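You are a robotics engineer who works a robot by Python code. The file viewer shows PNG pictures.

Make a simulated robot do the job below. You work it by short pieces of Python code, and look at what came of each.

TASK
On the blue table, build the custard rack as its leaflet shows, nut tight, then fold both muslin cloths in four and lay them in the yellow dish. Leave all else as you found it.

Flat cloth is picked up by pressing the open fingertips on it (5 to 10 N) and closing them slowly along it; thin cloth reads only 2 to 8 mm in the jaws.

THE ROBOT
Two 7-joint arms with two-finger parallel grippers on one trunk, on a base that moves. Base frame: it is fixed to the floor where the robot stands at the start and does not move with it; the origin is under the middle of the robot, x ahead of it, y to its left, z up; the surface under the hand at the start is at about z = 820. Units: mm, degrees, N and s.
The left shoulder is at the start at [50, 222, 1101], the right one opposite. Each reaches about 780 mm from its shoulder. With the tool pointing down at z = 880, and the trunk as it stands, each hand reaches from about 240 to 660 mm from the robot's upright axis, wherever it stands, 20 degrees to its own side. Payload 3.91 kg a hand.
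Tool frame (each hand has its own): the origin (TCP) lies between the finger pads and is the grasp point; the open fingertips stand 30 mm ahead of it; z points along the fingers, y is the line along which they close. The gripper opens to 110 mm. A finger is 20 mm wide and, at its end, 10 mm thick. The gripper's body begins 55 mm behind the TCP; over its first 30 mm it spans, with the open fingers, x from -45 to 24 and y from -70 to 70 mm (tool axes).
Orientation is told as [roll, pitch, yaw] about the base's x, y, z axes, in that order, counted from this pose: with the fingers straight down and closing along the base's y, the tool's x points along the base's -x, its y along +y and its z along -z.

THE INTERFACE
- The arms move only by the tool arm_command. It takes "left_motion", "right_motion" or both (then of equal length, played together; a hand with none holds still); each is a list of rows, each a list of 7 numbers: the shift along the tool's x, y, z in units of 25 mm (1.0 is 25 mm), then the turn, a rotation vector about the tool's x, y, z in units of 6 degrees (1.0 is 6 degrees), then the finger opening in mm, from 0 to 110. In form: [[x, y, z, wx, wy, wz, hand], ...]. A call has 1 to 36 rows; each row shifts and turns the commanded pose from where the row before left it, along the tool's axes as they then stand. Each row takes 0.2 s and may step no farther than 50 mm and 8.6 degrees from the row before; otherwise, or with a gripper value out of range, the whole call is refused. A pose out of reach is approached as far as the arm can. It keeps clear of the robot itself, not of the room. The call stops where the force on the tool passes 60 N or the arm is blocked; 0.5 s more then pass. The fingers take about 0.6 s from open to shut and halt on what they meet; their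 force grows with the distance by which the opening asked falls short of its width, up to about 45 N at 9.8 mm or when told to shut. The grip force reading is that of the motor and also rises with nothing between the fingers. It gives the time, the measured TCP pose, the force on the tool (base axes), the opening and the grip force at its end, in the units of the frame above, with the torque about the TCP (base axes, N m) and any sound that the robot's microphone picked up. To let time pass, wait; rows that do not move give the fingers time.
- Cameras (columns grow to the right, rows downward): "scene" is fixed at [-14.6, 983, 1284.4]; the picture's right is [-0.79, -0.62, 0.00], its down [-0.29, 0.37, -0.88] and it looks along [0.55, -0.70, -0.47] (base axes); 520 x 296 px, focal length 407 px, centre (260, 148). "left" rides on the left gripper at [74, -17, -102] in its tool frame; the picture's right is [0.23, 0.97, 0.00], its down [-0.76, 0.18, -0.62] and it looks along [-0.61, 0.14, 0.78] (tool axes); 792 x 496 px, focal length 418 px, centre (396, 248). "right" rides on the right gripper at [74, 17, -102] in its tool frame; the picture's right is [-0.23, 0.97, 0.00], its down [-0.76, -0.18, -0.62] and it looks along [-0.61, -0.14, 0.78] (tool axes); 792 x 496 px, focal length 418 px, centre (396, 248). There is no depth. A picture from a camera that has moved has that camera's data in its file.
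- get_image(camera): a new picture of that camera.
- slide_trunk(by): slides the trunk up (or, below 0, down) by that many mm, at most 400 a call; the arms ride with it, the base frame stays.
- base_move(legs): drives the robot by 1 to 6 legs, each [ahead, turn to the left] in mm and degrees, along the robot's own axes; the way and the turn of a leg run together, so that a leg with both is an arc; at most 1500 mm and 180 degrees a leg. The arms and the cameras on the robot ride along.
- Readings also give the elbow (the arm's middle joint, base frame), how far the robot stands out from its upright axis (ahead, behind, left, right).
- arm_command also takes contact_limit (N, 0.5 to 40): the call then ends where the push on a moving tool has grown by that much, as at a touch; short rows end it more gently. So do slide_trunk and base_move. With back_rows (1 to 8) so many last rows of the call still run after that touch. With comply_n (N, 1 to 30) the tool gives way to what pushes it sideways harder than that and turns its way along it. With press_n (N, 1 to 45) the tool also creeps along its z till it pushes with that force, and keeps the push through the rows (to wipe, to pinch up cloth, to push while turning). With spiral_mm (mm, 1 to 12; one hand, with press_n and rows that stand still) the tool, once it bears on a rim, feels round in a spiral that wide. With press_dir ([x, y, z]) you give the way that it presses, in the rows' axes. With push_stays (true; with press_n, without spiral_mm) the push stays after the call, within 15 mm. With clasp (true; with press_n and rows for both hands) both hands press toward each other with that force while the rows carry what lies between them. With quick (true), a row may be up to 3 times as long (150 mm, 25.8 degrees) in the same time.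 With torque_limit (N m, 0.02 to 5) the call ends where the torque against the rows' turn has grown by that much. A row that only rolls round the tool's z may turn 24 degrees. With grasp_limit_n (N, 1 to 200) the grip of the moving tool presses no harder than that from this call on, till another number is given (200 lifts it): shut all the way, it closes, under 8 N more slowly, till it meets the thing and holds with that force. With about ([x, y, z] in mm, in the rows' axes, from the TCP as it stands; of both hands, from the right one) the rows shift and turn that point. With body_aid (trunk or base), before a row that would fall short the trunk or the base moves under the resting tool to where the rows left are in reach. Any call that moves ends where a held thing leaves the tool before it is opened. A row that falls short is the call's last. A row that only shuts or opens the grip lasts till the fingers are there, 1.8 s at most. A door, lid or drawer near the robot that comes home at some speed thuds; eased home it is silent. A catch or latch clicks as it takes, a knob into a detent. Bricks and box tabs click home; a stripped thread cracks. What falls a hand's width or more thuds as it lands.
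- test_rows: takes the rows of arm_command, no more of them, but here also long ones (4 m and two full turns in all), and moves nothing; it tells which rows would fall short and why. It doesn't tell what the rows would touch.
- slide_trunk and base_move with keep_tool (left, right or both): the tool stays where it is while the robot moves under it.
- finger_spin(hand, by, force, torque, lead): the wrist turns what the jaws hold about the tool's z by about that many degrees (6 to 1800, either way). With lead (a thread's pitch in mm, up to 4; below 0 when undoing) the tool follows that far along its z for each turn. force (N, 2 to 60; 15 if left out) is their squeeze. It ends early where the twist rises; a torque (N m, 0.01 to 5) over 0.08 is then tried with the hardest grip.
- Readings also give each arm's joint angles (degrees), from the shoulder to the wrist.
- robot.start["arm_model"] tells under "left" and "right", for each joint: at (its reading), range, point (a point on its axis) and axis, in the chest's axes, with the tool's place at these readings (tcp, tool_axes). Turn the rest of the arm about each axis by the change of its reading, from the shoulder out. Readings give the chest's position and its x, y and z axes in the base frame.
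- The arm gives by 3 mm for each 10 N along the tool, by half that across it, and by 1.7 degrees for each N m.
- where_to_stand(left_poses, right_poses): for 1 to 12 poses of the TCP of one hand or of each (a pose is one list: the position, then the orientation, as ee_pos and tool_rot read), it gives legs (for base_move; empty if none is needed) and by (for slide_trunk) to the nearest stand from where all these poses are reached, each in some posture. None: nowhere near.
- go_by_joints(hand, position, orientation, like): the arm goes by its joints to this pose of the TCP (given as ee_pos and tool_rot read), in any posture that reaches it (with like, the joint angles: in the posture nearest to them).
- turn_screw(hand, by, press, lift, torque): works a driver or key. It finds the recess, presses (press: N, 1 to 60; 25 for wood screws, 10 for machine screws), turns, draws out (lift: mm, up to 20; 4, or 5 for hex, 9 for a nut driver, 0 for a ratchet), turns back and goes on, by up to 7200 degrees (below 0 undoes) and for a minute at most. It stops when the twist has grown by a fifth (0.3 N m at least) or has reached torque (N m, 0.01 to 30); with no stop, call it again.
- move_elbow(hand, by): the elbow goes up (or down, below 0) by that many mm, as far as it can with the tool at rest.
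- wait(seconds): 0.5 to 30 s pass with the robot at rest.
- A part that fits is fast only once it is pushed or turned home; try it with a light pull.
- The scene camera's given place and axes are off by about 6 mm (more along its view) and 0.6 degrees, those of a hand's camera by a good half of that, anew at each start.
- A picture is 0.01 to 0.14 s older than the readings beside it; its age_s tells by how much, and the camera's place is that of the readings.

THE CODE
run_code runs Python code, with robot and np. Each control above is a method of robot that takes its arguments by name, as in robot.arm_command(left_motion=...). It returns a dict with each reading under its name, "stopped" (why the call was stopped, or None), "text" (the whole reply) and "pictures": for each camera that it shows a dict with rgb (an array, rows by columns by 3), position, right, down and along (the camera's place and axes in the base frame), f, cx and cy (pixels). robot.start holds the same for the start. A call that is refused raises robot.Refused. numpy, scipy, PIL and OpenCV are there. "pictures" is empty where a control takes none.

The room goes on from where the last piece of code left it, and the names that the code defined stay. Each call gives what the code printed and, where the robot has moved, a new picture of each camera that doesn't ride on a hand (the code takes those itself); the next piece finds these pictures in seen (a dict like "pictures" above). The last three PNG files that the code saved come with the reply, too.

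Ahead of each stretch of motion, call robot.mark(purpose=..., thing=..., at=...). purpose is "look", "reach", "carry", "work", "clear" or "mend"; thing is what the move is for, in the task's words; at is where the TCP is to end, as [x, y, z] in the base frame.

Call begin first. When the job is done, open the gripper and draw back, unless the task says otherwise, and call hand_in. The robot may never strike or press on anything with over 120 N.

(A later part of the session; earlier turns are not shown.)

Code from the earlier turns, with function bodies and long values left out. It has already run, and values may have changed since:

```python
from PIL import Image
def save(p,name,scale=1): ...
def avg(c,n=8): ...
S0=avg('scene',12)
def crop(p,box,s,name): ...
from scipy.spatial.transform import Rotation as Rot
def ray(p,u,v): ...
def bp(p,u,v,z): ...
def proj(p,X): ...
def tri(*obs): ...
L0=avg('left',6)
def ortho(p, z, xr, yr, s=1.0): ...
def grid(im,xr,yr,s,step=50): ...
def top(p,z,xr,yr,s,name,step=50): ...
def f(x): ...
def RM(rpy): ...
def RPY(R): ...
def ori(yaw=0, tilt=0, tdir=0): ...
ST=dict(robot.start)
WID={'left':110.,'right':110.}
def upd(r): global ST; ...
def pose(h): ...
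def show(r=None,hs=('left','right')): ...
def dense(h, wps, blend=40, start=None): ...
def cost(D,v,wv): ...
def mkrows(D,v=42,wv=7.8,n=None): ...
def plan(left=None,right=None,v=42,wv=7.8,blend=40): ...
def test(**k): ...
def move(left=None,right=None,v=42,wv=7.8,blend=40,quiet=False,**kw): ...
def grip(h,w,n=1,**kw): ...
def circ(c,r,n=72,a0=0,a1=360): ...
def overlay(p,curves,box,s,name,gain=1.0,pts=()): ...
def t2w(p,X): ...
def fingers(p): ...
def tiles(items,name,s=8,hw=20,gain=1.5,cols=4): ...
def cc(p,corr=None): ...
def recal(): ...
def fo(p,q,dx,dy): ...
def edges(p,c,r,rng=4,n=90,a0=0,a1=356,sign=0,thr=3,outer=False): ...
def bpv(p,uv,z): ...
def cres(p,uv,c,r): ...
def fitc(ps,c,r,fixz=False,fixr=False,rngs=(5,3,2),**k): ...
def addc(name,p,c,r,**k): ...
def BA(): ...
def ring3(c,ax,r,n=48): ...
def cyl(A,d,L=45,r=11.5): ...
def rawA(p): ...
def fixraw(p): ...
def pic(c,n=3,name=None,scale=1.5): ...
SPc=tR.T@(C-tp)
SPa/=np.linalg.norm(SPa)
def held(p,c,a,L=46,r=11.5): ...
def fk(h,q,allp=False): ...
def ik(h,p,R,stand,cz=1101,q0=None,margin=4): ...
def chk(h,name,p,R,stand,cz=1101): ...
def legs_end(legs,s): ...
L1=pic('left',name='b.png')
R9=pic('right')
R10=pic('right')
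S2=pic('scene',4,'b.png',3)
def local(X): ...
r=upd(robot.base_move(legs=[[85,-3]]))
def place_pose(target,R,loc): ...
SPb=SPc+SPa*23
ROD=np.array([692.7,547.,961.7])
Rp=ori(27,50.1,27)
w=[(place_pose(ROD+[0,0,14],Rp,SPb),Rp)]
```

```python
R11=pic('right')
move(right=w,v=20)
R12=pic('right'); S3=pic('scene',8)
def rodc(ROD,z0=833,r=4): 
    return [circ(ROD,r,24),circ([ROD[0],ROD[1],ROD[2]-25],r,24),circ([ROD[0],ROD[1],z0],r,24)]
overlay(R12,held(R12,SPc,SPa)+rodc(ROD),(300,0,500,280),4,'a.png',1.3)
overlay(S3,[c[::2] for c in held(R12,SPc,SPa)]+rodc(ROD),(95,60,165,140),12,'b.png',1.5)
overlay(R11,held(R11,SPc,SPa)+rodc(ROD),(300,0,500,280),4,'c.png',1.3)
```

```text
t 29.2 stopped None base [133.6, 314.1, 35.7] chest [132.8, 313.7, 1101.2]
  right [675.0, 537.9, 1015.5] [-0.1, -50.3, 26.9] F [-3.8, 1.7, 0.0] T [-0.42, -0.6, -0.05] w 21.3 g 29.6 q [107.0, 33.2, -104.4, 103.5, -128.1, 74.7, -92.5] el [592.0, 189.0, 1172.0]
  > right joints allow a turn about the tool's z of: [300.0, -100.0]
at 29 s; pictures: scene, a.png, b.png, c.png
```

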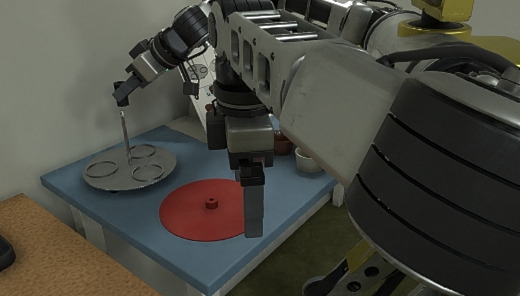

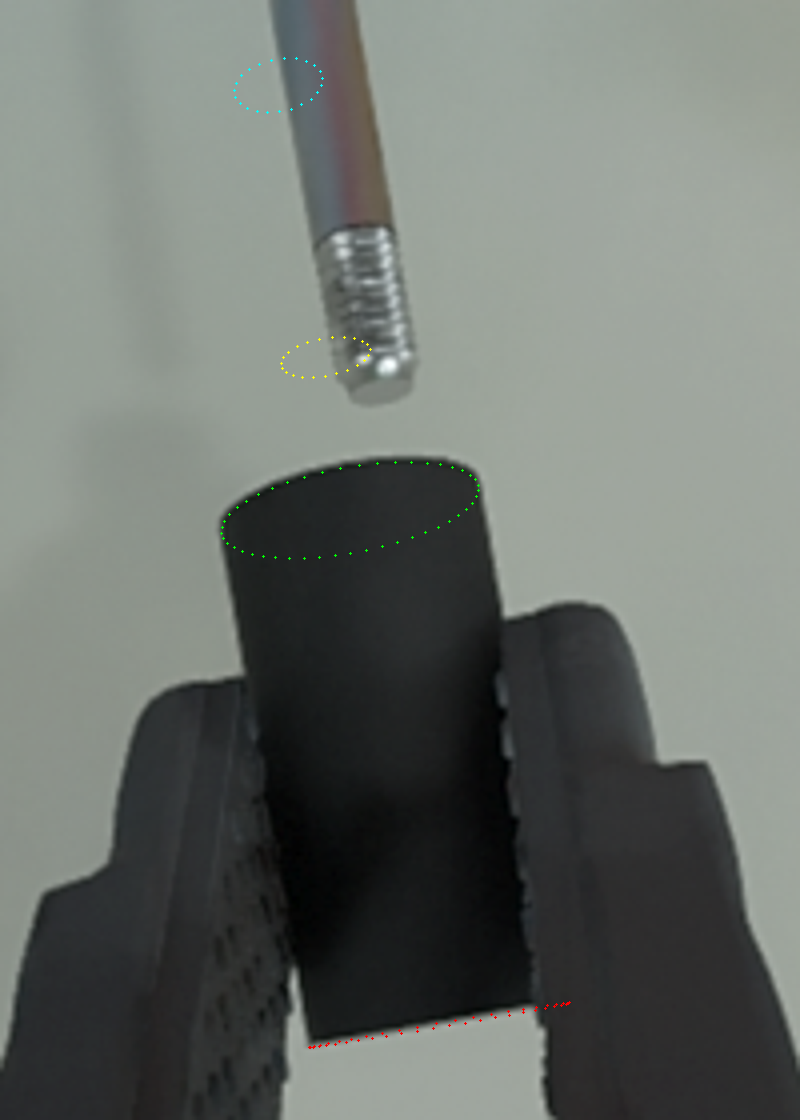

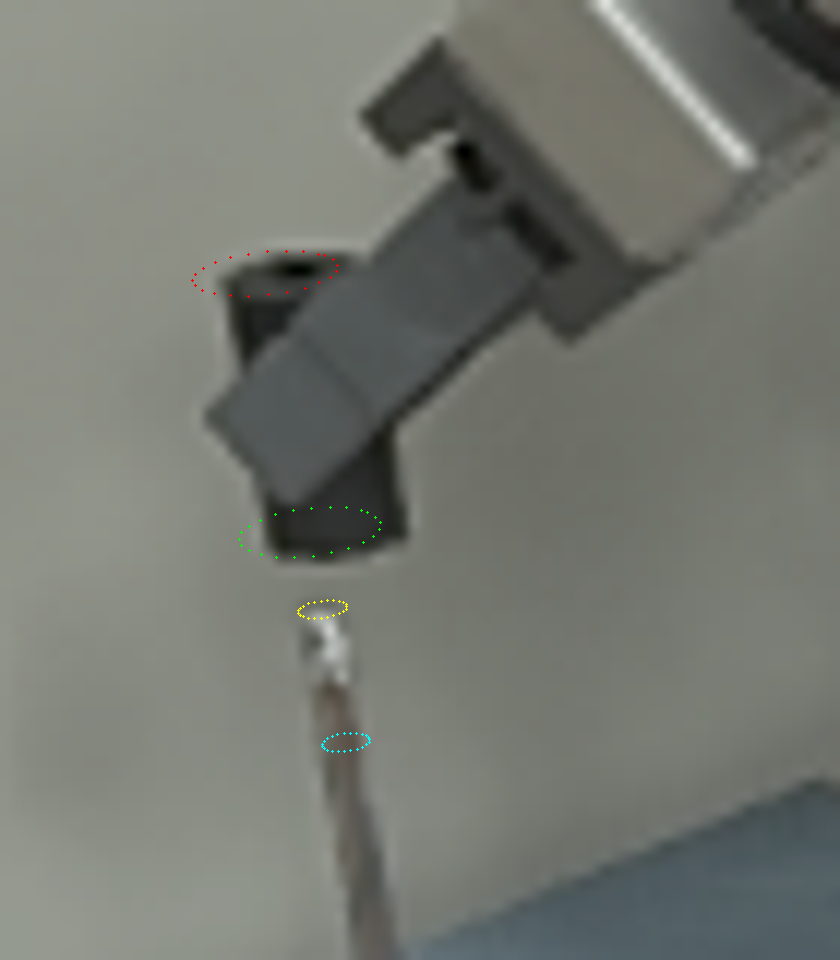

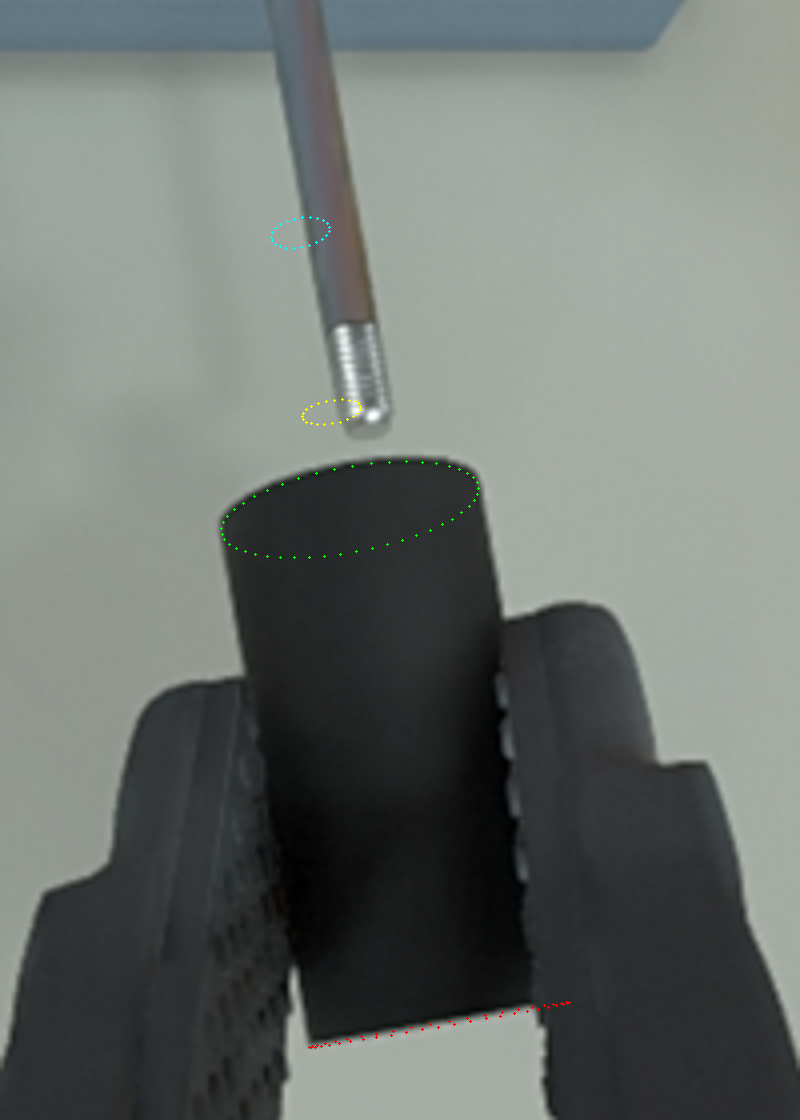

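```python
ROD=np.array([694.0,551.6,964.])
move(right=[(place_pose(ROD+[0,0,4],Rp,SPb),Rp)],v=8)
R13=pic('right'); S4=pic('scene',10)
overlay(R13,held(R13,SPc,SPa)+rodc(ROD,r=3.8),(330,20,470,160),7,'a.png',1.3)
overlay(S4,[],(105,85,145,135),20,'b.png',1.3)
```

```text
t 30.2 stopped None base [133.6, 314.1, 35.7] chest [132.8, 313.7, 1101.2]
  right [676.6, 542.4, 1007.8] [-0.1, -49.8, 27.4] F [-2.9, 2.2, 0.6] T [-0.54, -0.45, -0.14] w 21.3 g 30.1 q [106.1, 32.6, -104.7, 102.3, -128.4, 73.6, -92.9] el [592.0, 193.0, 1169.0]
  > right joints allow a turn about the tool's z of: [300.0, -100.0]
at 30 s; pictures: scene, a.png, b.png
```

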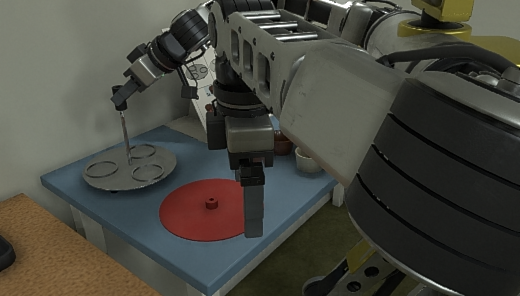

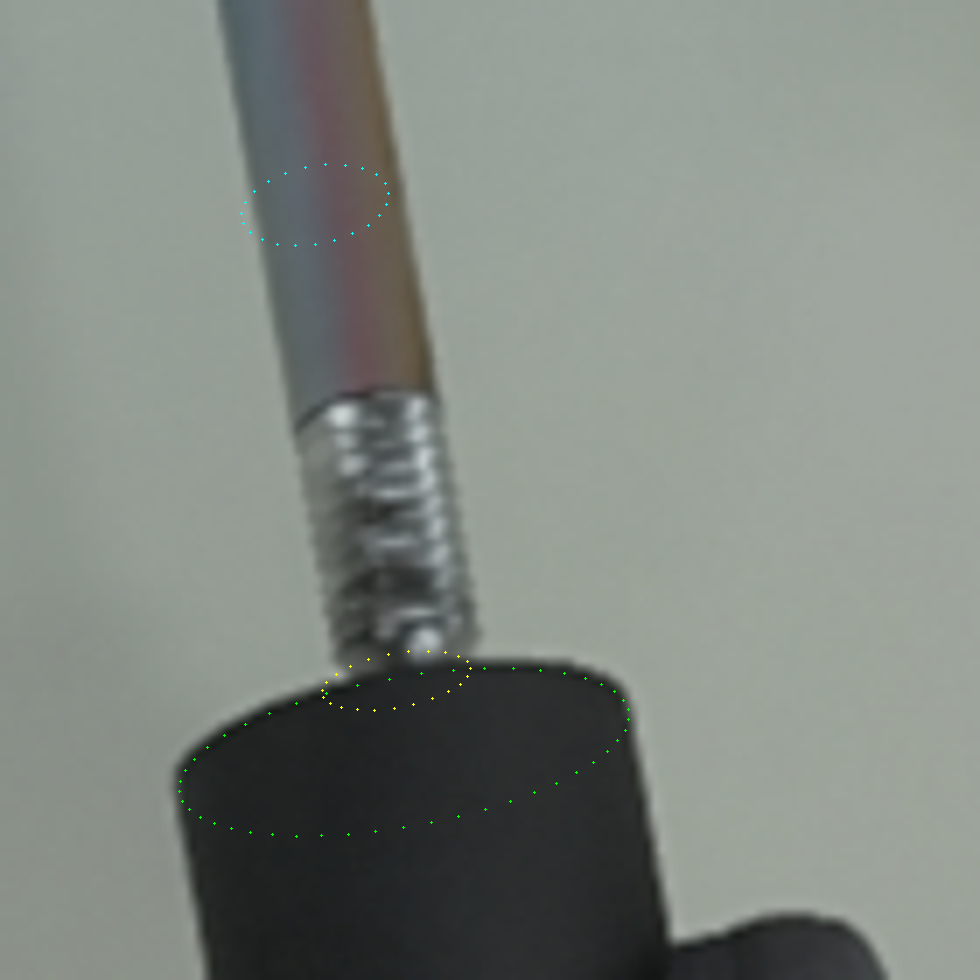

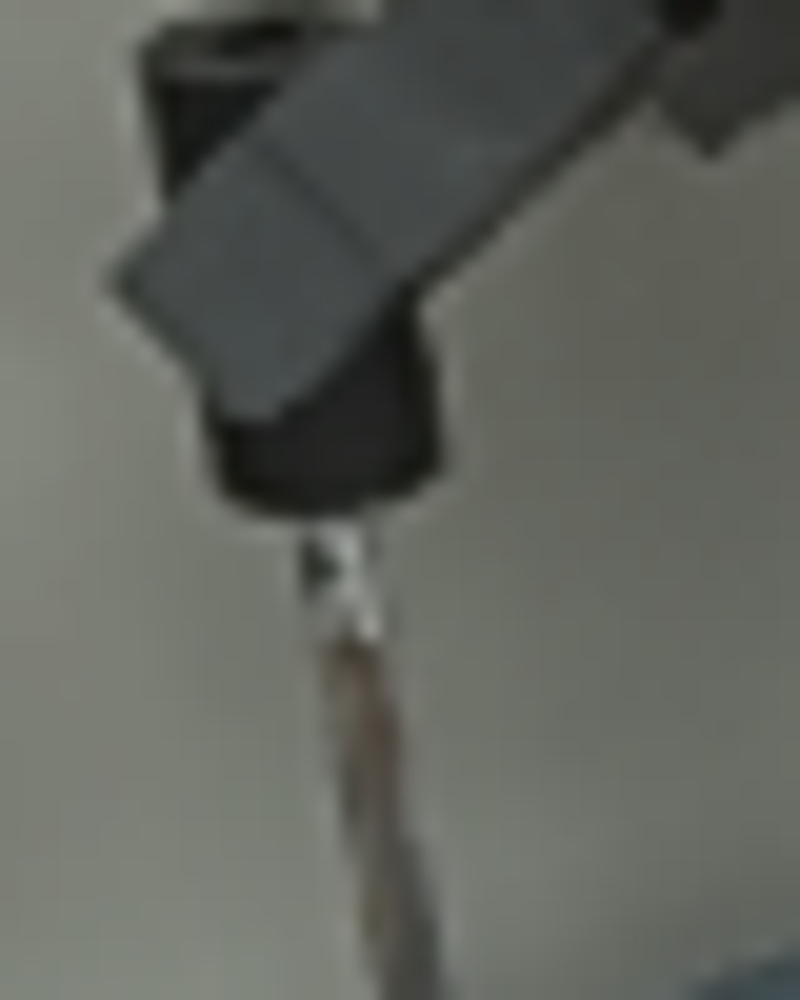

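```python
ROD=np.array([693.8,552.2,964.])
r=move(right=[(place_pose(ROD+[0,0,1],Rp,SPb),Rp),(place_pose(ROD+[0,0,-20],Rp,SPb),Rp)],v=3,blend=1,contact_limit=7)
if not r['stopped']:
    r=move(right=[(place_pose([ROD[0],ROD[1],830],Rp,SPb),Rp)],v=5,contact_limit=7)
tp,tR=pose('right'); print('lower end',tp+tR@SPb)
R14=pic('right',name='a.png')
```

```text
t 32.5 stopped None base [133.6, 314.1, 35.7] chest [132.8, 313.7, 1101.2]
  right [676.0, 543.7, 983.9] [0.0, -50.2, 26.8] F [-1.6, 1.1, 0.1] T [-0.34, -0.17, 0.06] w 21.3 g 30.1 q [103.5, 32.0, -106.1, 102.5, -132.1, 73.1, -89.7] el [594.0, 198.0, 1157.0]
  > right joints allow a turn about the tool's z of: [290.0, -100.0]
t 38.1 stopped stopped in row 25 (right hand): the force on the tool changed by as much as was asked; the commanded pose now lies on the row's line, as far along as the tool got base [133.6, 314.1, 35.7] chest [132.8, 313.6, 1101.2]
  right [676.3, 544.1, 874.9] [-0.2, -50.4, 27.3] F [-1.5, 2.2, 2.0] T [-0.51, -0.21, -0.21] w 21.3 g 30.5 q [91.3, 29.6, -111.7, 98.9, -146.7, 67.9, -80.6] el [597.0, 213.0, 1100.0]
  > right joints allow a turn about the tool's z of: [280.0, -120.0]
  > stopped in row 25 (right hand): the force on the tool changed by as much as was asked; the commanded pose now lies on the row's line, as far along as the tool got
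lower end [694.1 553.1 835.3]
at 38 s; pictures: scene, a.png
```

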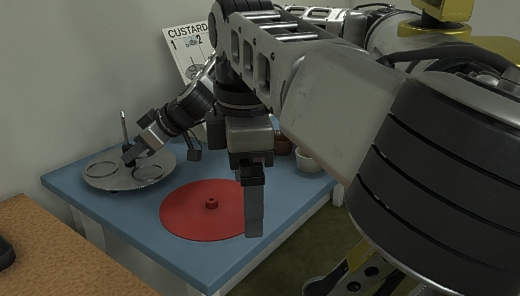

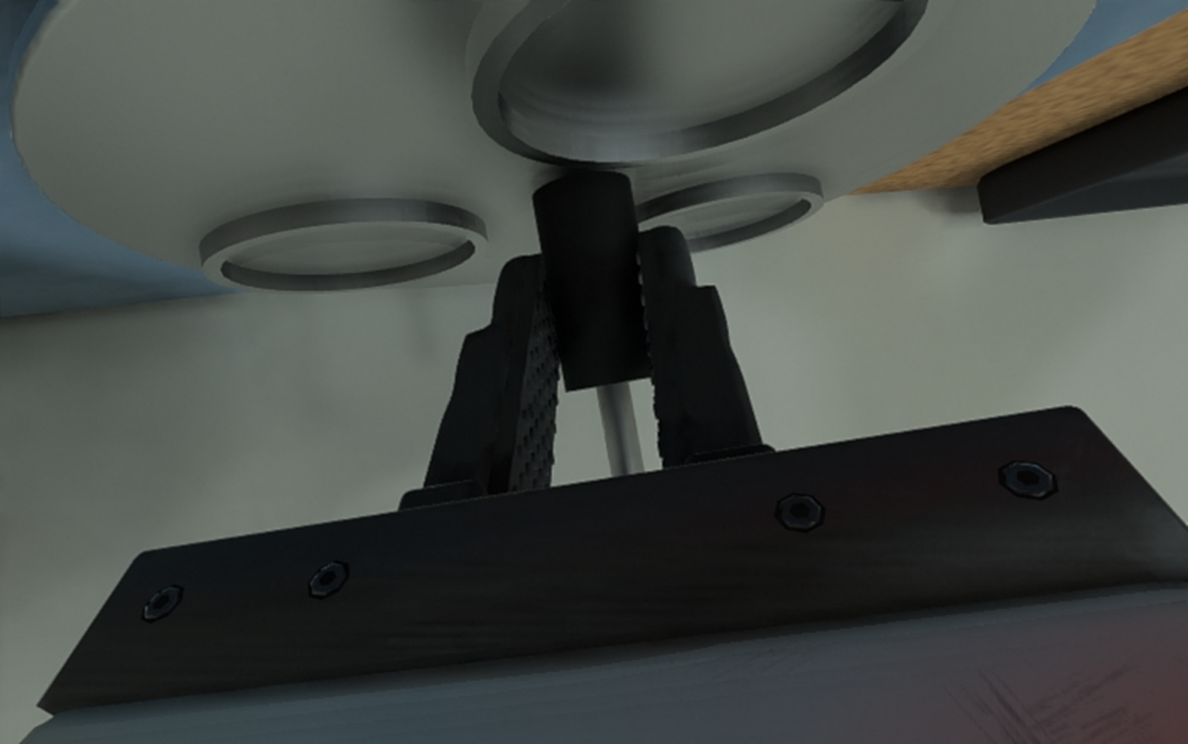

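```python
ROD=np.array([694.0,552.8,964.])
def rings(ROD,z,a0=0.4,r=60): return {n:np.array([ROD[0]+r*np.cos(np.radians(a+a0)),ROD[1]+r*np.sin(np.radians(a+a0)),z]) for n,a in (('N',180),('FL',60),('FR',-60))}
RG=rings(ROD,840)
overlay(R14,[circ(c,r) for c in RG.values() for r in (29.5,33)]+[circ([ROD[0],ROD[1],835],100,200)],(0,0,792,250),2,'a.png',1.5)
tp,tR=pose('right')
cupF=np.array([505.,-399.,859.])
Rf=ori(-100,14,-100)
Gf=np.array([cupF[0],cupF[1],859])-14*Rf[:,2]
WID['right']=45
w=[(tp-45*tR[:,2]+[0,0,15],tR,45),([590,440,1000],ori(10,20,10),60),([570,200,1010],ori(-25,0,0),80),([550,-100,990],ori(-70,5,-70),92),(Gf+[0,0,75],Rf,92)]
test(right=w+[(Gf,Rf)]); WID['right']=0
```

```text
29 rows: every row is in reach
at 38 s; pictures: scene, a.png
```

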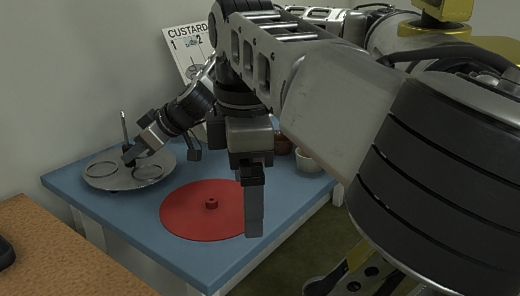

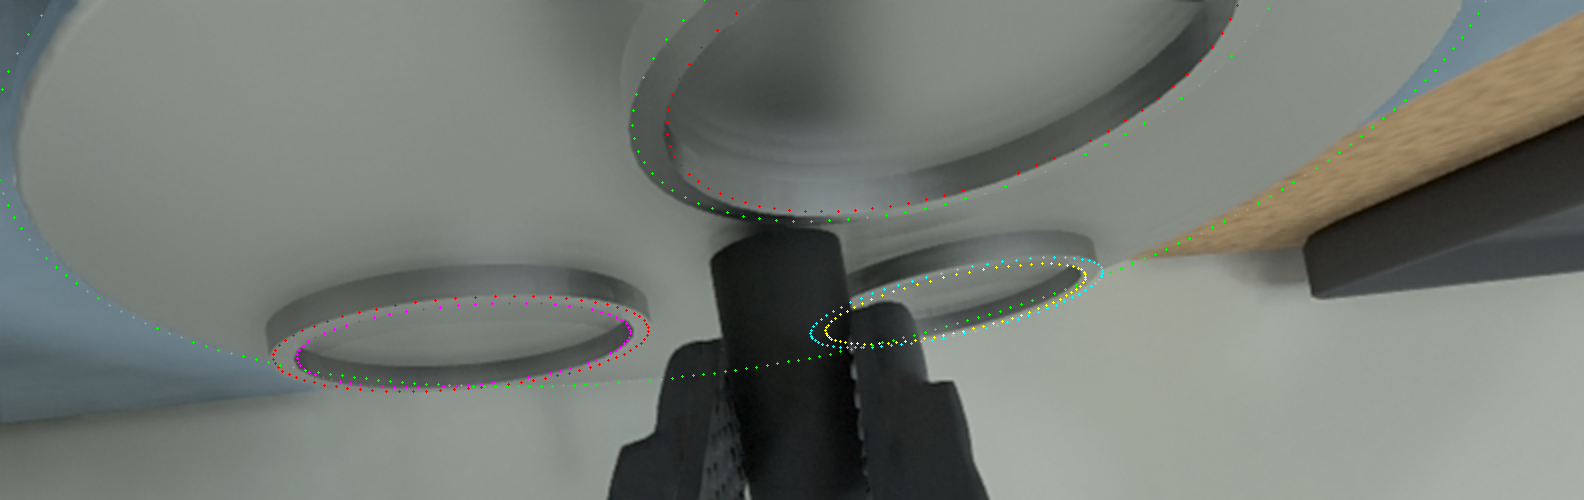

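```python
robot.mark(purpose='clear',thing='long spacer',at=[float(x) for x in w[0][0]])
grip('right',45)
robot.mark(purpose='reach',thing='cream cup',at=[float(x) for x in Gf])
move(right=w,v=42)
R15=pic('right')
c=fitc(R15,cupF,33.5,fixz=True,outer=True,rngs=(10,4,2));print(c,fitc.inl)
overlay(R15,[circ(c,c[3]),circ([c[0],c[1],819.5],26)]+fingers(R15),(0,0,792,496),2,'a.png')
```

```text
t 38.7 stopped None base [133.6, 314.1, 35.7] chest [132.8, 313.6, 1101.2]
  right [676.6, 543.8, 874.8] [0.5, -50.3, 26.8] F [-1.7, 2.4, 1.4] T [-0.41, -0.15, -0.13] w 45.4 g 0.1 q [91.2, 29.9, -111.6, 99.0, -146.7, 67.6, -80.4] el [597.0, 212.0, 1100.0]
  > right joints allow a turn about the tool's z of: [280.0, -120.0]
t 44.8 stopped None base [133.6, 314.1, 35.7] chest [132.7, 313.7, 1101.7]
  right [503.8, -395.0, 951.2] [0.0, -14.2, -100.2] F [-1.9, 0.4, 0.5] T [-0.14, -0.26, 0.16] w 92.3 g 0.0 q [83.2, 126.7, -85.2, 46.6, -98.4, 84.4, -123.6] el [319.0, -134.0, 1123.0]
  > right joints allow a turn about the tool's z of: [300.0, -40.0]
[ 504.2 -400.1  859.    33.9] 0.8333333333333334
at 45 s; pictures: scene, a.png
```

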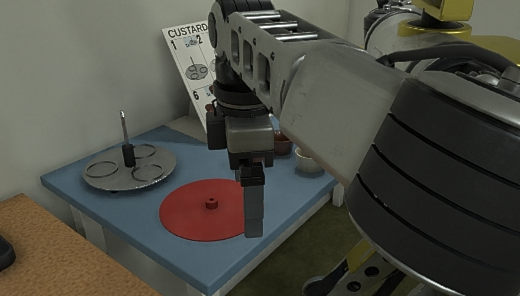

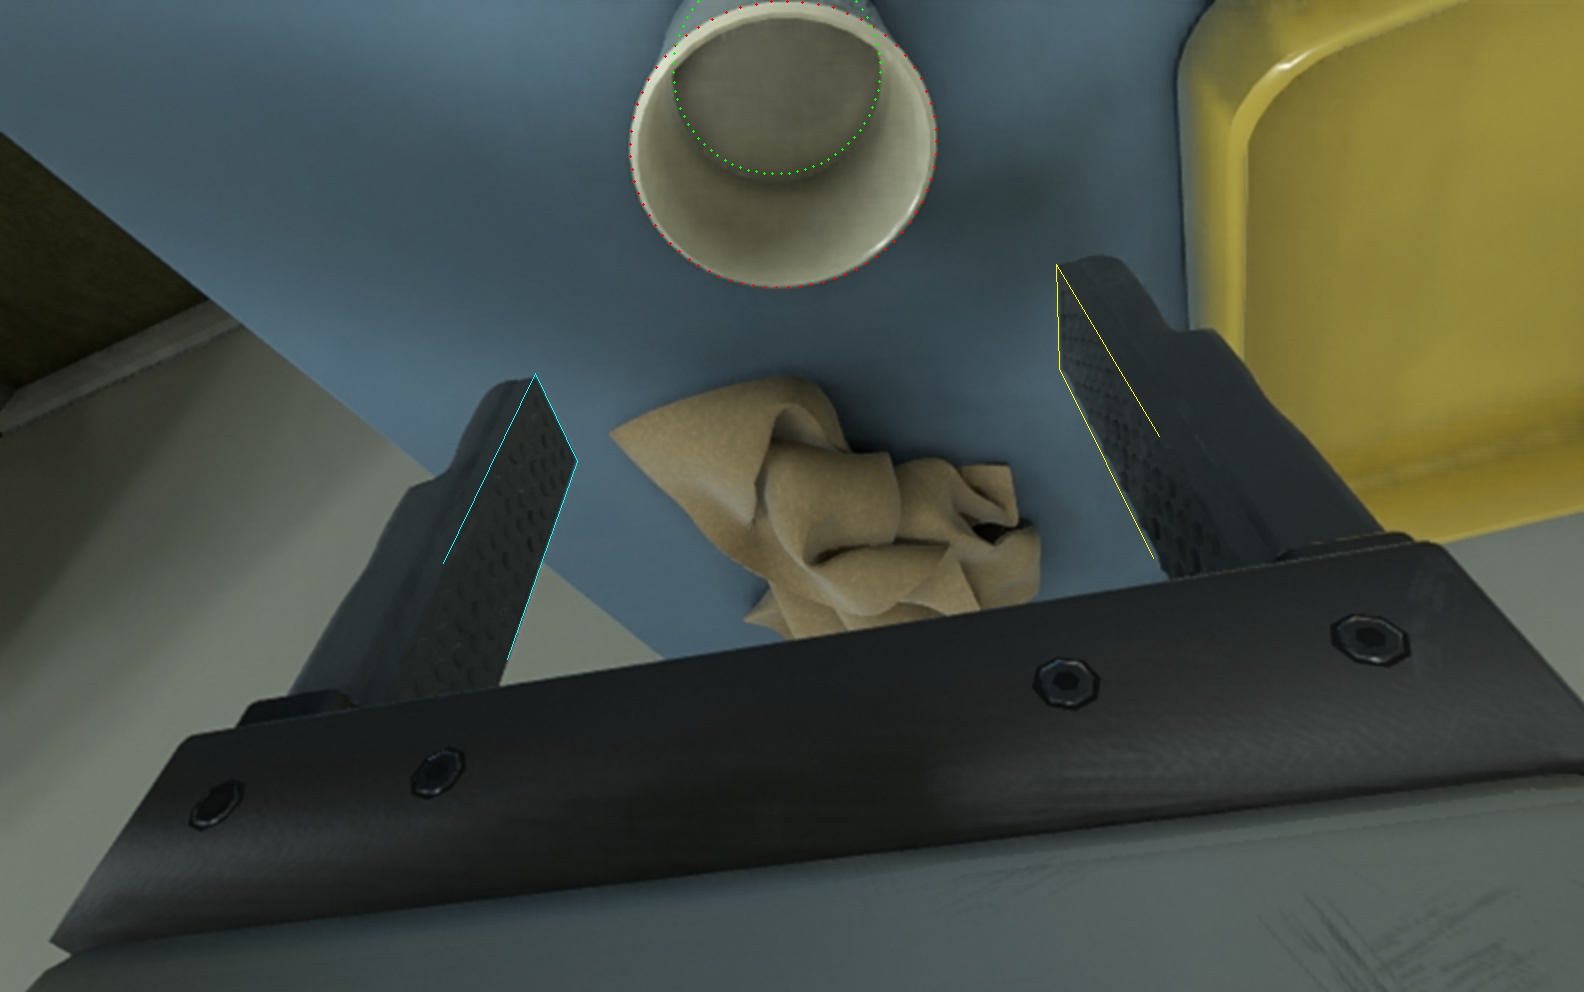

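```python
cupF=np.array([504.2,-400.1,859.]); Gf=cupF-13*Rf[:,2]
move(right=[(Gf+[0,0,35],Rf,96),(Gf,Rf,96)],v=14)
R16=pic('right')
c=fitc(R16,cupF,33.7,fixz=True,outer=True,rngs=(10,4,2));print(c,fitc.inl)
c2=fitc([R15,R16],cupF,33.7,outer=True,rngs=(6,3,2));print(c2,fitc.inl)
overlay(R16,[circ(c,c[3]),circ([c[0],c[1],819.5],26)]+fingers(R16),(200,50,600,350),3,'a.png')
```

```text
t 46.6 stopped None base [133.6, 314.1, 35.7] chest [132.7, 313.7, 1101.7]
  right [505.1, -396.8, 871.2] [0.0, -14.3, -100.1] F [-0.6, 0.2, 0.6] T [-0.15, -0.19, 0.08] w 95.3 g 0.1 q [93.8, 125.5, -100.4, 44.8, -98.4, 75.3, -122.5] el [325.0, -135.0, 1088.0]
  > right joints allow a turn about the tool's z of: [300.0, -50.0]
[ 504.5 -400.1  859.    33.8] 0.8804347826086957
[ 504.5 -400.   859.    33.8] 0.7701149425287356
at 47 s; pictures: scene, a.png
```

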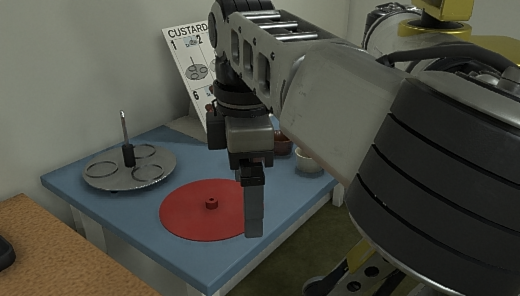

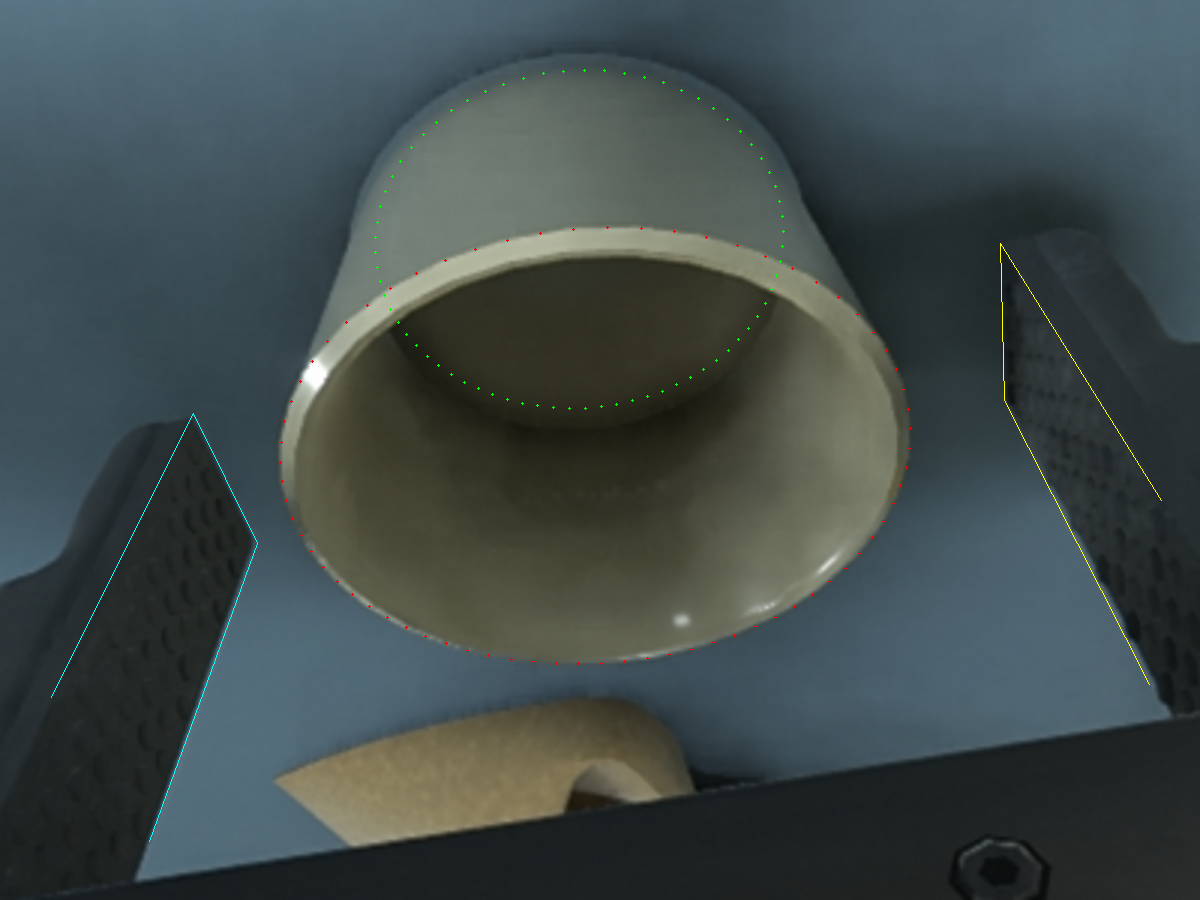

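```python
grip('right',0,grasp_limit_n=20)
R17=pic('right')
c=fitc(R17,cupF,33.8,fixz=True,fixr=True,outer=True,rngs=(6,3,2));print(c,fitc.inl)
tp,tR=pose('right')
CUPb=tR.T@(np.array([c[0],c[1],819.5])-tp); CUPu=tR.T@np.array([0,0,1.]); print(CUPb,CUPu*100)
def upright(R,u):
    v=R@u; ax=np.cross(v,[0,0,1.]); return Rot.from_rotvec(ax).as_matrix()@R
Rn=upright(ori(15,14,15),CUPu)
Pn=place_pose([RG['N'][0],RG['N'][1],835],Rn,CUPb)
Rz=lambda a:Rot.from_euler('z',a,degrees=True).as_matrix()
w=[(tp+[0,0,70],None),([550,-100,975],Rz(-85)@Rn),([565,200,985],Rz(-45)@Rn),([590,470,975],Rz(-10)@Rn),(Pn+[0,0,50],Rn),(Pn+[0,0,18],Rn)]
test(right=w)
```

```text
t 48.4 stopped None base [133.6, 314.1, 35.7] chest [132.8, 313.7, 1101.7]
  right [504.8, -397.0, 871.2] [0.2, -14.0, -99.8] F [-0.1, -0.1, 0.7] T [-0.12, -0.08, 0.33] w 66.7 g 16.8 q [93.9, 125.7, -100.3, 44.8, -98.2, 75.3, -123.2] el [324.0, -135.0, 1087.0]
  > right joints allow a turn about the tool's z of: [300.0, -50.0]
[ 504.4 -400.1  859.    33.8] 0.8888888888888888
[ 9.5 -0.  50.9] [-24.2   0.3 -97. ]
27 rows: every row is in reach
at 48 s; pictures: scene
```

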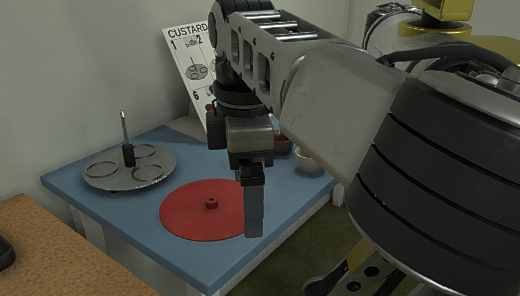

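```python
robot.mark(purpose='carry',thing='cream cup',at=[float(x) for x in Pn])
w[-1]=(Pn+[0,0,25],Rn)
move(right=w,v=40)
R18=pic('right')
def cupcheck(p,CUPb,z=835):
    b=t2w(p,CUPb)[0]; c=fitc(p,b+[0,0,39.5],33.8,fixz=True,fixr=True,outer=True,rngs=(6,3,2)); print('cup told',b,'rim fit',c,fitc.inl); return b,c
b,c=cupcheck(R18,CUPb)
overlay(R18,[circ(c,33.8),circ(b,28),circ(RG['N'],29.5),circ(RG['N'],33),circ(RG['FL'],33),circ(RG['FR'],33)],(200,0,620,330),3,'a.png')
```

```text
t 54.4 stopped None base [133.6, 314.0, 35.7] chest [132.9, 313.7, 1102.2]
  right [633.3, 551.7, 911.7] [0.3, -14.0, 15.0] F [-1.7, 1.1, 0.2] T [-0.16, -0.28, 0.25] w 66.7 g 16.5 q [86.8, 22.5, -86.4, 80.6, -106.9, 88.8, -101.4] el [588.0, 250.0, 1088.0]
  > right joints allow a turn about the tool's z of: [290.0, -70.0]
cup told [636.3 552.8 860. ] rim fit [636.1 552.4 899.5  33.8] 0.7386363636363636
at 54 s; pictures: scene, a.png
```

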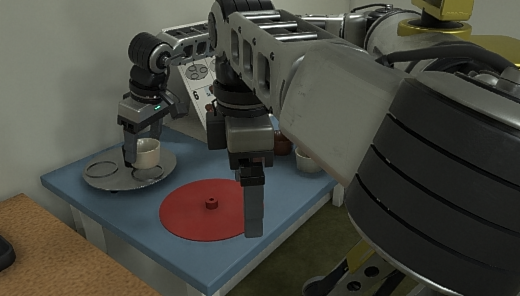

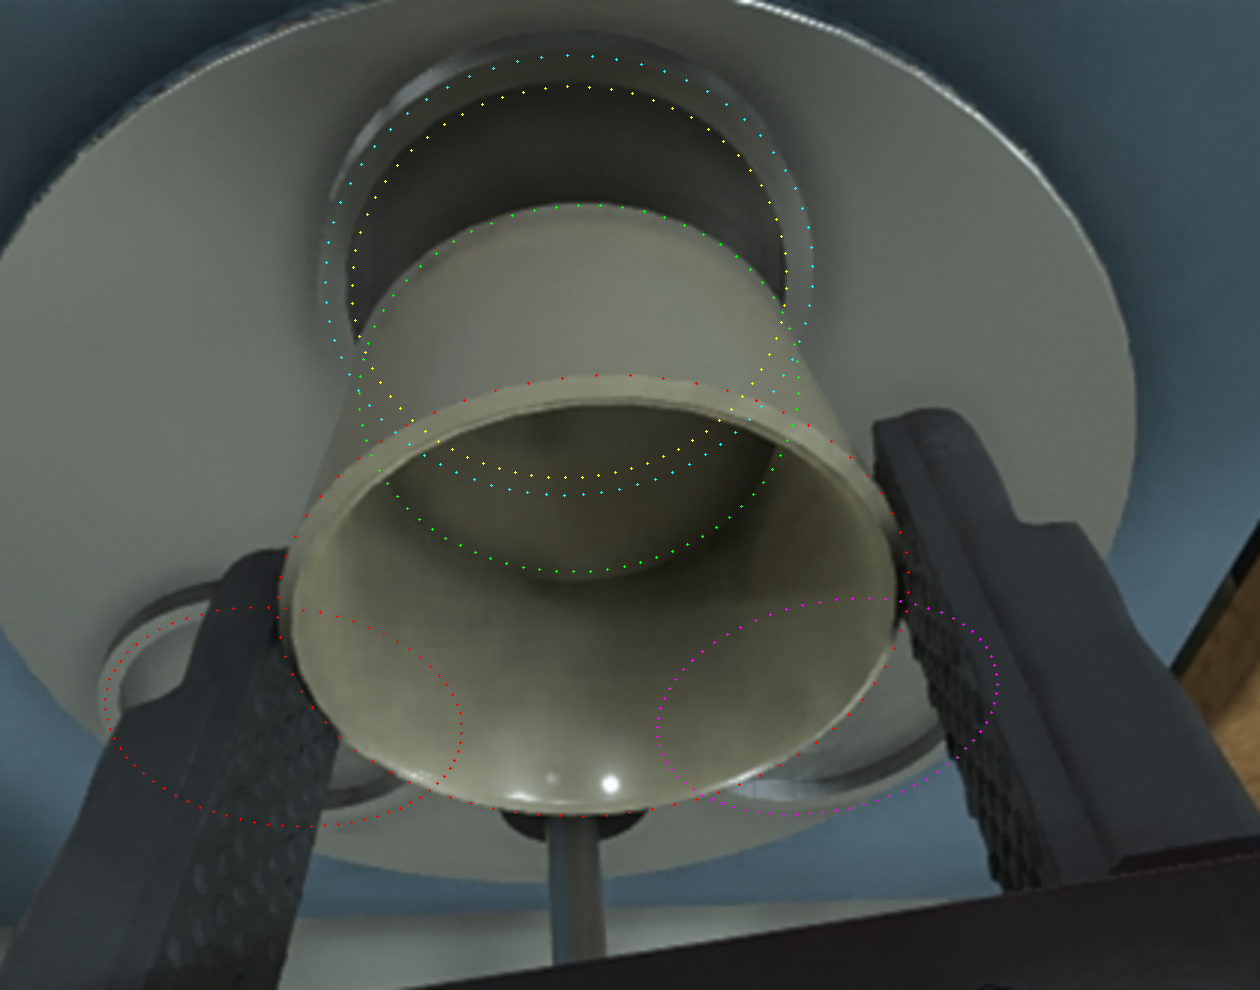

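```python
Pn=place_pose([633.7,551.8,835],Rn,CUPb)
r=move(right=[(Pn+[0,0,12],Rn),(Pn+[0,0,-3],Rn)],v=4,blend=4,contact_limit=6)
R19=pic('right'); b,c=cupcheck(R19,CUPb)
overlay(R19,[circ(c,33.8),circ(RG['N'],29.5),circ(RG['N'],33)],(200,0,620,330),3,'a.png')
```

```text
t 56.4 stopped None base [133.6, 314.1, 35.7] chest [132.7, 313.7, 1102.3]
  right [630.9, 550.3, 885.7] [0.4, -14.1, 14.9] F [-0.8, 2.2, 4.1] T [-0.22, -0.28, 0.23] w 66.7 g 16.7 q [84.4, 22.8, -87.8, 81.2, -108.9, 86.3, -100.2] el [588.0, 248.0, 1075.0]
  > right joints allow a turn about the tool's z of: [300.0, -70.0]
cup told [633.9 551.5 834. ] rim fit [633.7 551.1 873.5  33.8] 0.7931034482758621
at 56 s; pictures: scene, a.png
```

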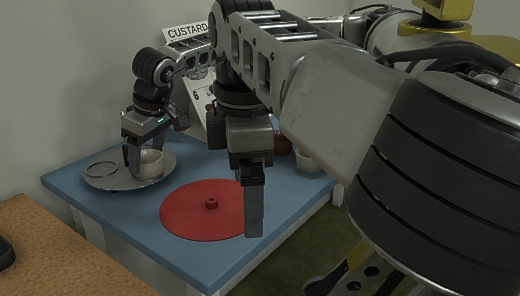

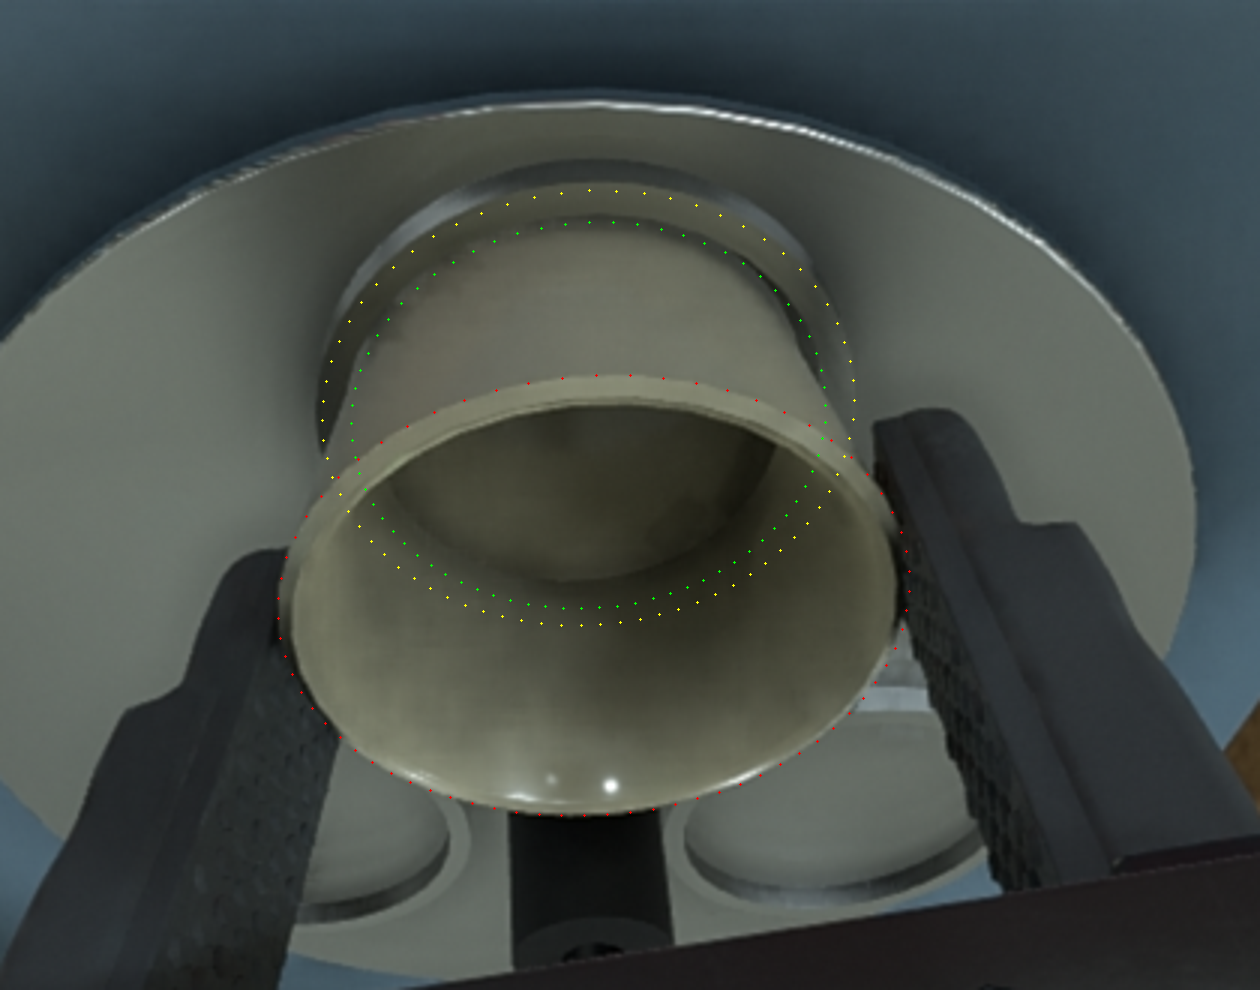

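```python
CUPS={}
for n,c,ps in (('c1',[385,290],[L1]),('c2',[392,150],[L1]),('b1',[500,365],[L0]),('b2',[482,270],[L0]),('b3',[510,172],[L0])):
    x=fitc(ps,c+[859],33.8,fixz=True,outer=True,rngs=(14,8,4,2)); CUPS[n]=x[:3]; print(n,x,fitc.inl)
overlay(L1,[circ(c,33.8) for c in CUPS.values()],(150,50,600,350),2,'a.png')
overlay(L0,[circ(c,33.8) for c in CUPS.values()],(250,0,700,250),2,'b.png')
for hd in (-10,-18):
    st=[133,314,hd]; print(hd)
    chk('left','c1',list(CUPS['c1'][:2])+[872],ori(20),st); chk('left','c2',list(CUPS['c2'][:2])+[872],ori(20),st)
    chk('left','FL',[724,605,890],ori(90),st); chk('left','FR',[724,501,890],ori(120),st)
    chk('right','tray',[451,-93,855],ori(-60),st); chk('right','nut',[405,-250,860],ori(-80),st)
tp,tR=pose('right')
robot.mark(purpose='clear',thing='cream cup',at=[575.,350.,1020.])
grip('right',88)
move(right=[(tp-45*tR[:,2],None),([595,500,990],ori(8,5,8)),([575,350,1020],ori(-10),70)],v=35)
```

```text
c1 [386.8 296.8 859.   33.8] 0.9782608695652174
c2 [394.3 157.5 859.   33.8] 0.9583333333333334
b1 [502.5 368.2 859.   33.4] 0.8837209302325582
b2 [484.2 272.5 859.   33.4] 0.8043478260869565
b3 [514.5 174.  859.   33.5] 0.9560439560439561
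-10
left  c1             err   0.0 [ 81  20 -92 130 -99  92 -40]
left  c2             err   0.0 [  79   -5  -89  100 -101   94  -45]
left  FL             err   0.0 [ 86  52 -88  67 -92  88 -65]
left  FR             err   0.0 [ 87  41 -89  69 -92  88 -22]
right tray           err   0.0 [ 79  75 -88 112 -96  83 -92]
right nut            err   0.0 [  79   88  -88   94  -91   81 -104]
-18
left  c1             err   0.0 [ 84  27 -95 136 -99  88 -33]
left  c2             err   0.0 [  79    3  -88  106 -101   95  -39]
left  FL             err   0.0 [ 86  67 -88  76 -91  88 -62]
left  FR             err   0.0 [ 86  56 -88  80 -92  88 -18]
right tray           err   0.0 [ 80  61 -88 105 -96  85 -94]
right nut            err   0.0 [  81   74  -88   88  -92   83 -104]
t 57.4 stopped None base [133.6, 314.1, 35.7] chest [132.8, 313.7, 1102.2]
  right [630.8, 550.4, 885.5] [0.3, -14.0, 15.0] F [-2.1, 0.8, 1.6] T [-0.22, -0.26, 0.23] w 87.8 g 0.1 q [84.4, 22.6, -87.8, 81.1, -108.8, 86.4, -100.3] el [588.0, 249.0, 1075.0]
  > right joints allow a turn about the tool's z of: [300.0, -70.0]
t 59.9 stopped None base [133.6, 314.1, 35.7] chest [132.8, 313.7, 1101.9]
  right [573.9, 350.1, 1019.4] [0.0, -0.1, -10.3] F [-1.5, 0.9, 0.4] T [-0.13, 0.06, 0.06] w 71.0 g 0.0 q [97.4, 56.7, -77.1, 115.6, -77.9, 105.4, -72.9] el [587.0, 73.0, 1129.0]
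  > right joints allow a turn about the tool's z of: [250.0, -100.0]
at 60 s; pictures: scene, a.png, b.png
```

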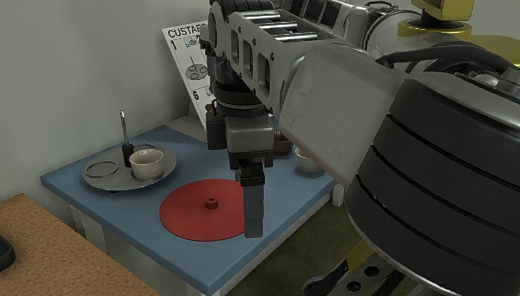

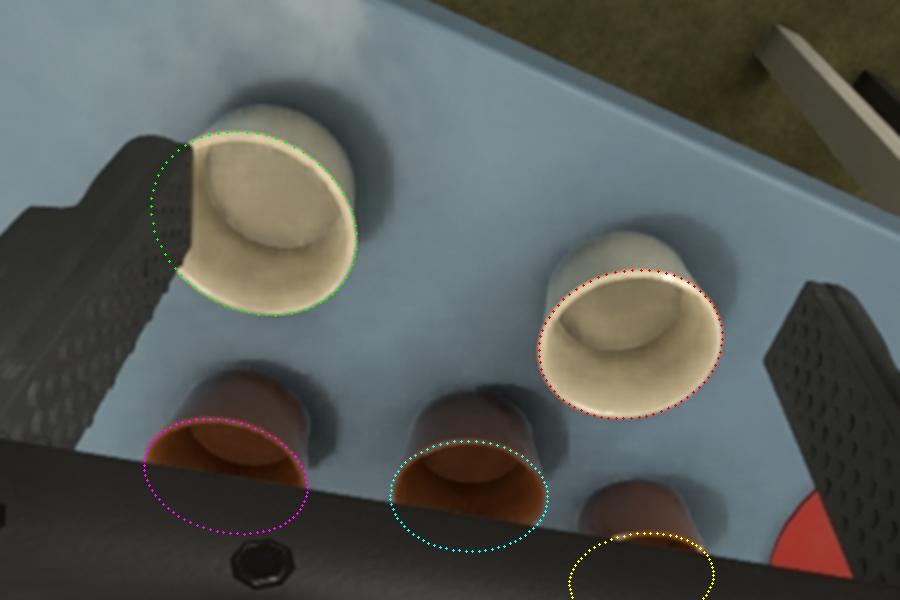

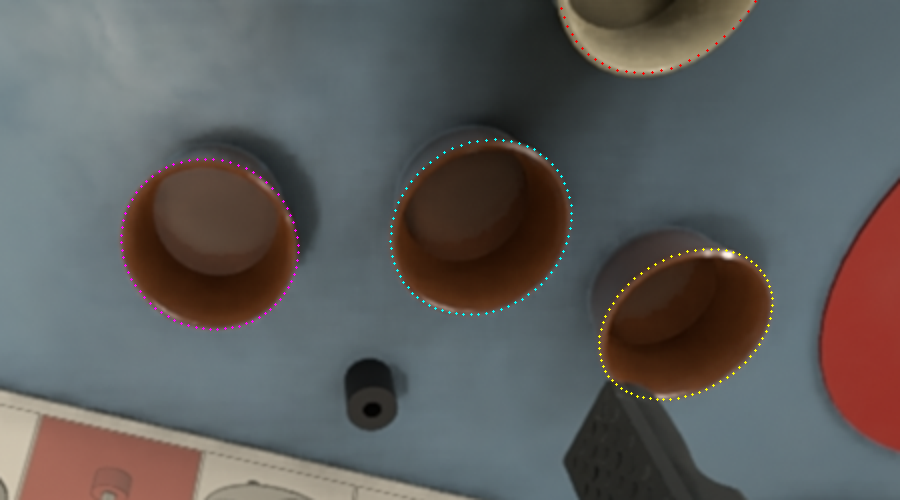

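```python
c1=CUPS['c1']
robot.mark(purpose='reach',thing='cream cup',at=[float(c1[0]),float(c1[1]),872.])
r=upd(robot.base_move(legs=[[0,-45]])); show(r)
wl=[([c1[0],c1[1],935],ori(25),98)]
wr=[([451.5,-93.3,925],ori(-70),64)]
t=test(left=wl,right=wr)
if 'every row' in t['text']:
    move(left=wl,right=wr,v=35)
    L2=pic('left'); R20=pic('right',name='b.png')
    c=fitc(L2,c1,33.8,fixz=True,outer=True,rngs=(20,10,4,2));print(c,fitc.inl)
    overlay(L2,[circ(c,c[3])]+fingers(L2),(0,0,792,496),2,'a.png')
```

```text
t 62.6 stopped None base [131.9, 311.4, -8.8] chest [132.8, 313.6, 1101.9]
  left [470.9, 473.5, 1009.2] [0.1, 0.1, 1.4] F [-1.6, 0.8, 0.0] T [-0.13, -0.14, 0.13] w 109.9 g 0.0 q [121.4, 60.7, -102.1, 131.3, -68.4, 91.9, -100.4] el [394.0, 751.0, 1183.0]
  right [472.5, 30.1, 1018.9] [-0.1, -0.1, -54.9] F [-0.9, 1.2, -0.2] T [-0.23, -0.06, 0.07] w 71.0 g 0.1 q [97.2, 56.7, -77.1, 115.6, -77.9, 105.4, -73.0] el [287.0, -176.0, 1129.0]
7 rows: every row is in reach
t 65.1 stopped None base [131.9, 311.5, -8.8] chest [132.8, 313.6, 1101.4]
  left [386.6, 296.6, 935.1] [0.2, 0.0, 24.8] F [-1.0, 2.5, -0.1] T [-0.38, -0.12, 0.15] w 96.9 g 0.0 q [113.5, 16.6, -103.5, 129.3, -75.7, 71.4, -38.8] el [492.0, 550.0, 1213.0]
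  right [451.4, -94.0, 925.0] [-0.2, 0.1, -69.7] F [-0.7, 1.9, 0.0] T [-0.34, 0.09, -0.04] w 65.1 g 0.0 q [85.0, 77.3, -81.7, 113.7, -89.5, 93.7, -82.8] el [188.0, -209.0, 1097.0]
  > left joints allow a turn about the tool's z of: [130.0, -260.0]
  > right joints allow a turn about the tool's z of: [250.0, -90.0]
[387.7 297.8 859.   33.8] 1.0
at 65 s; pictures: scene, b.png, a.png
```

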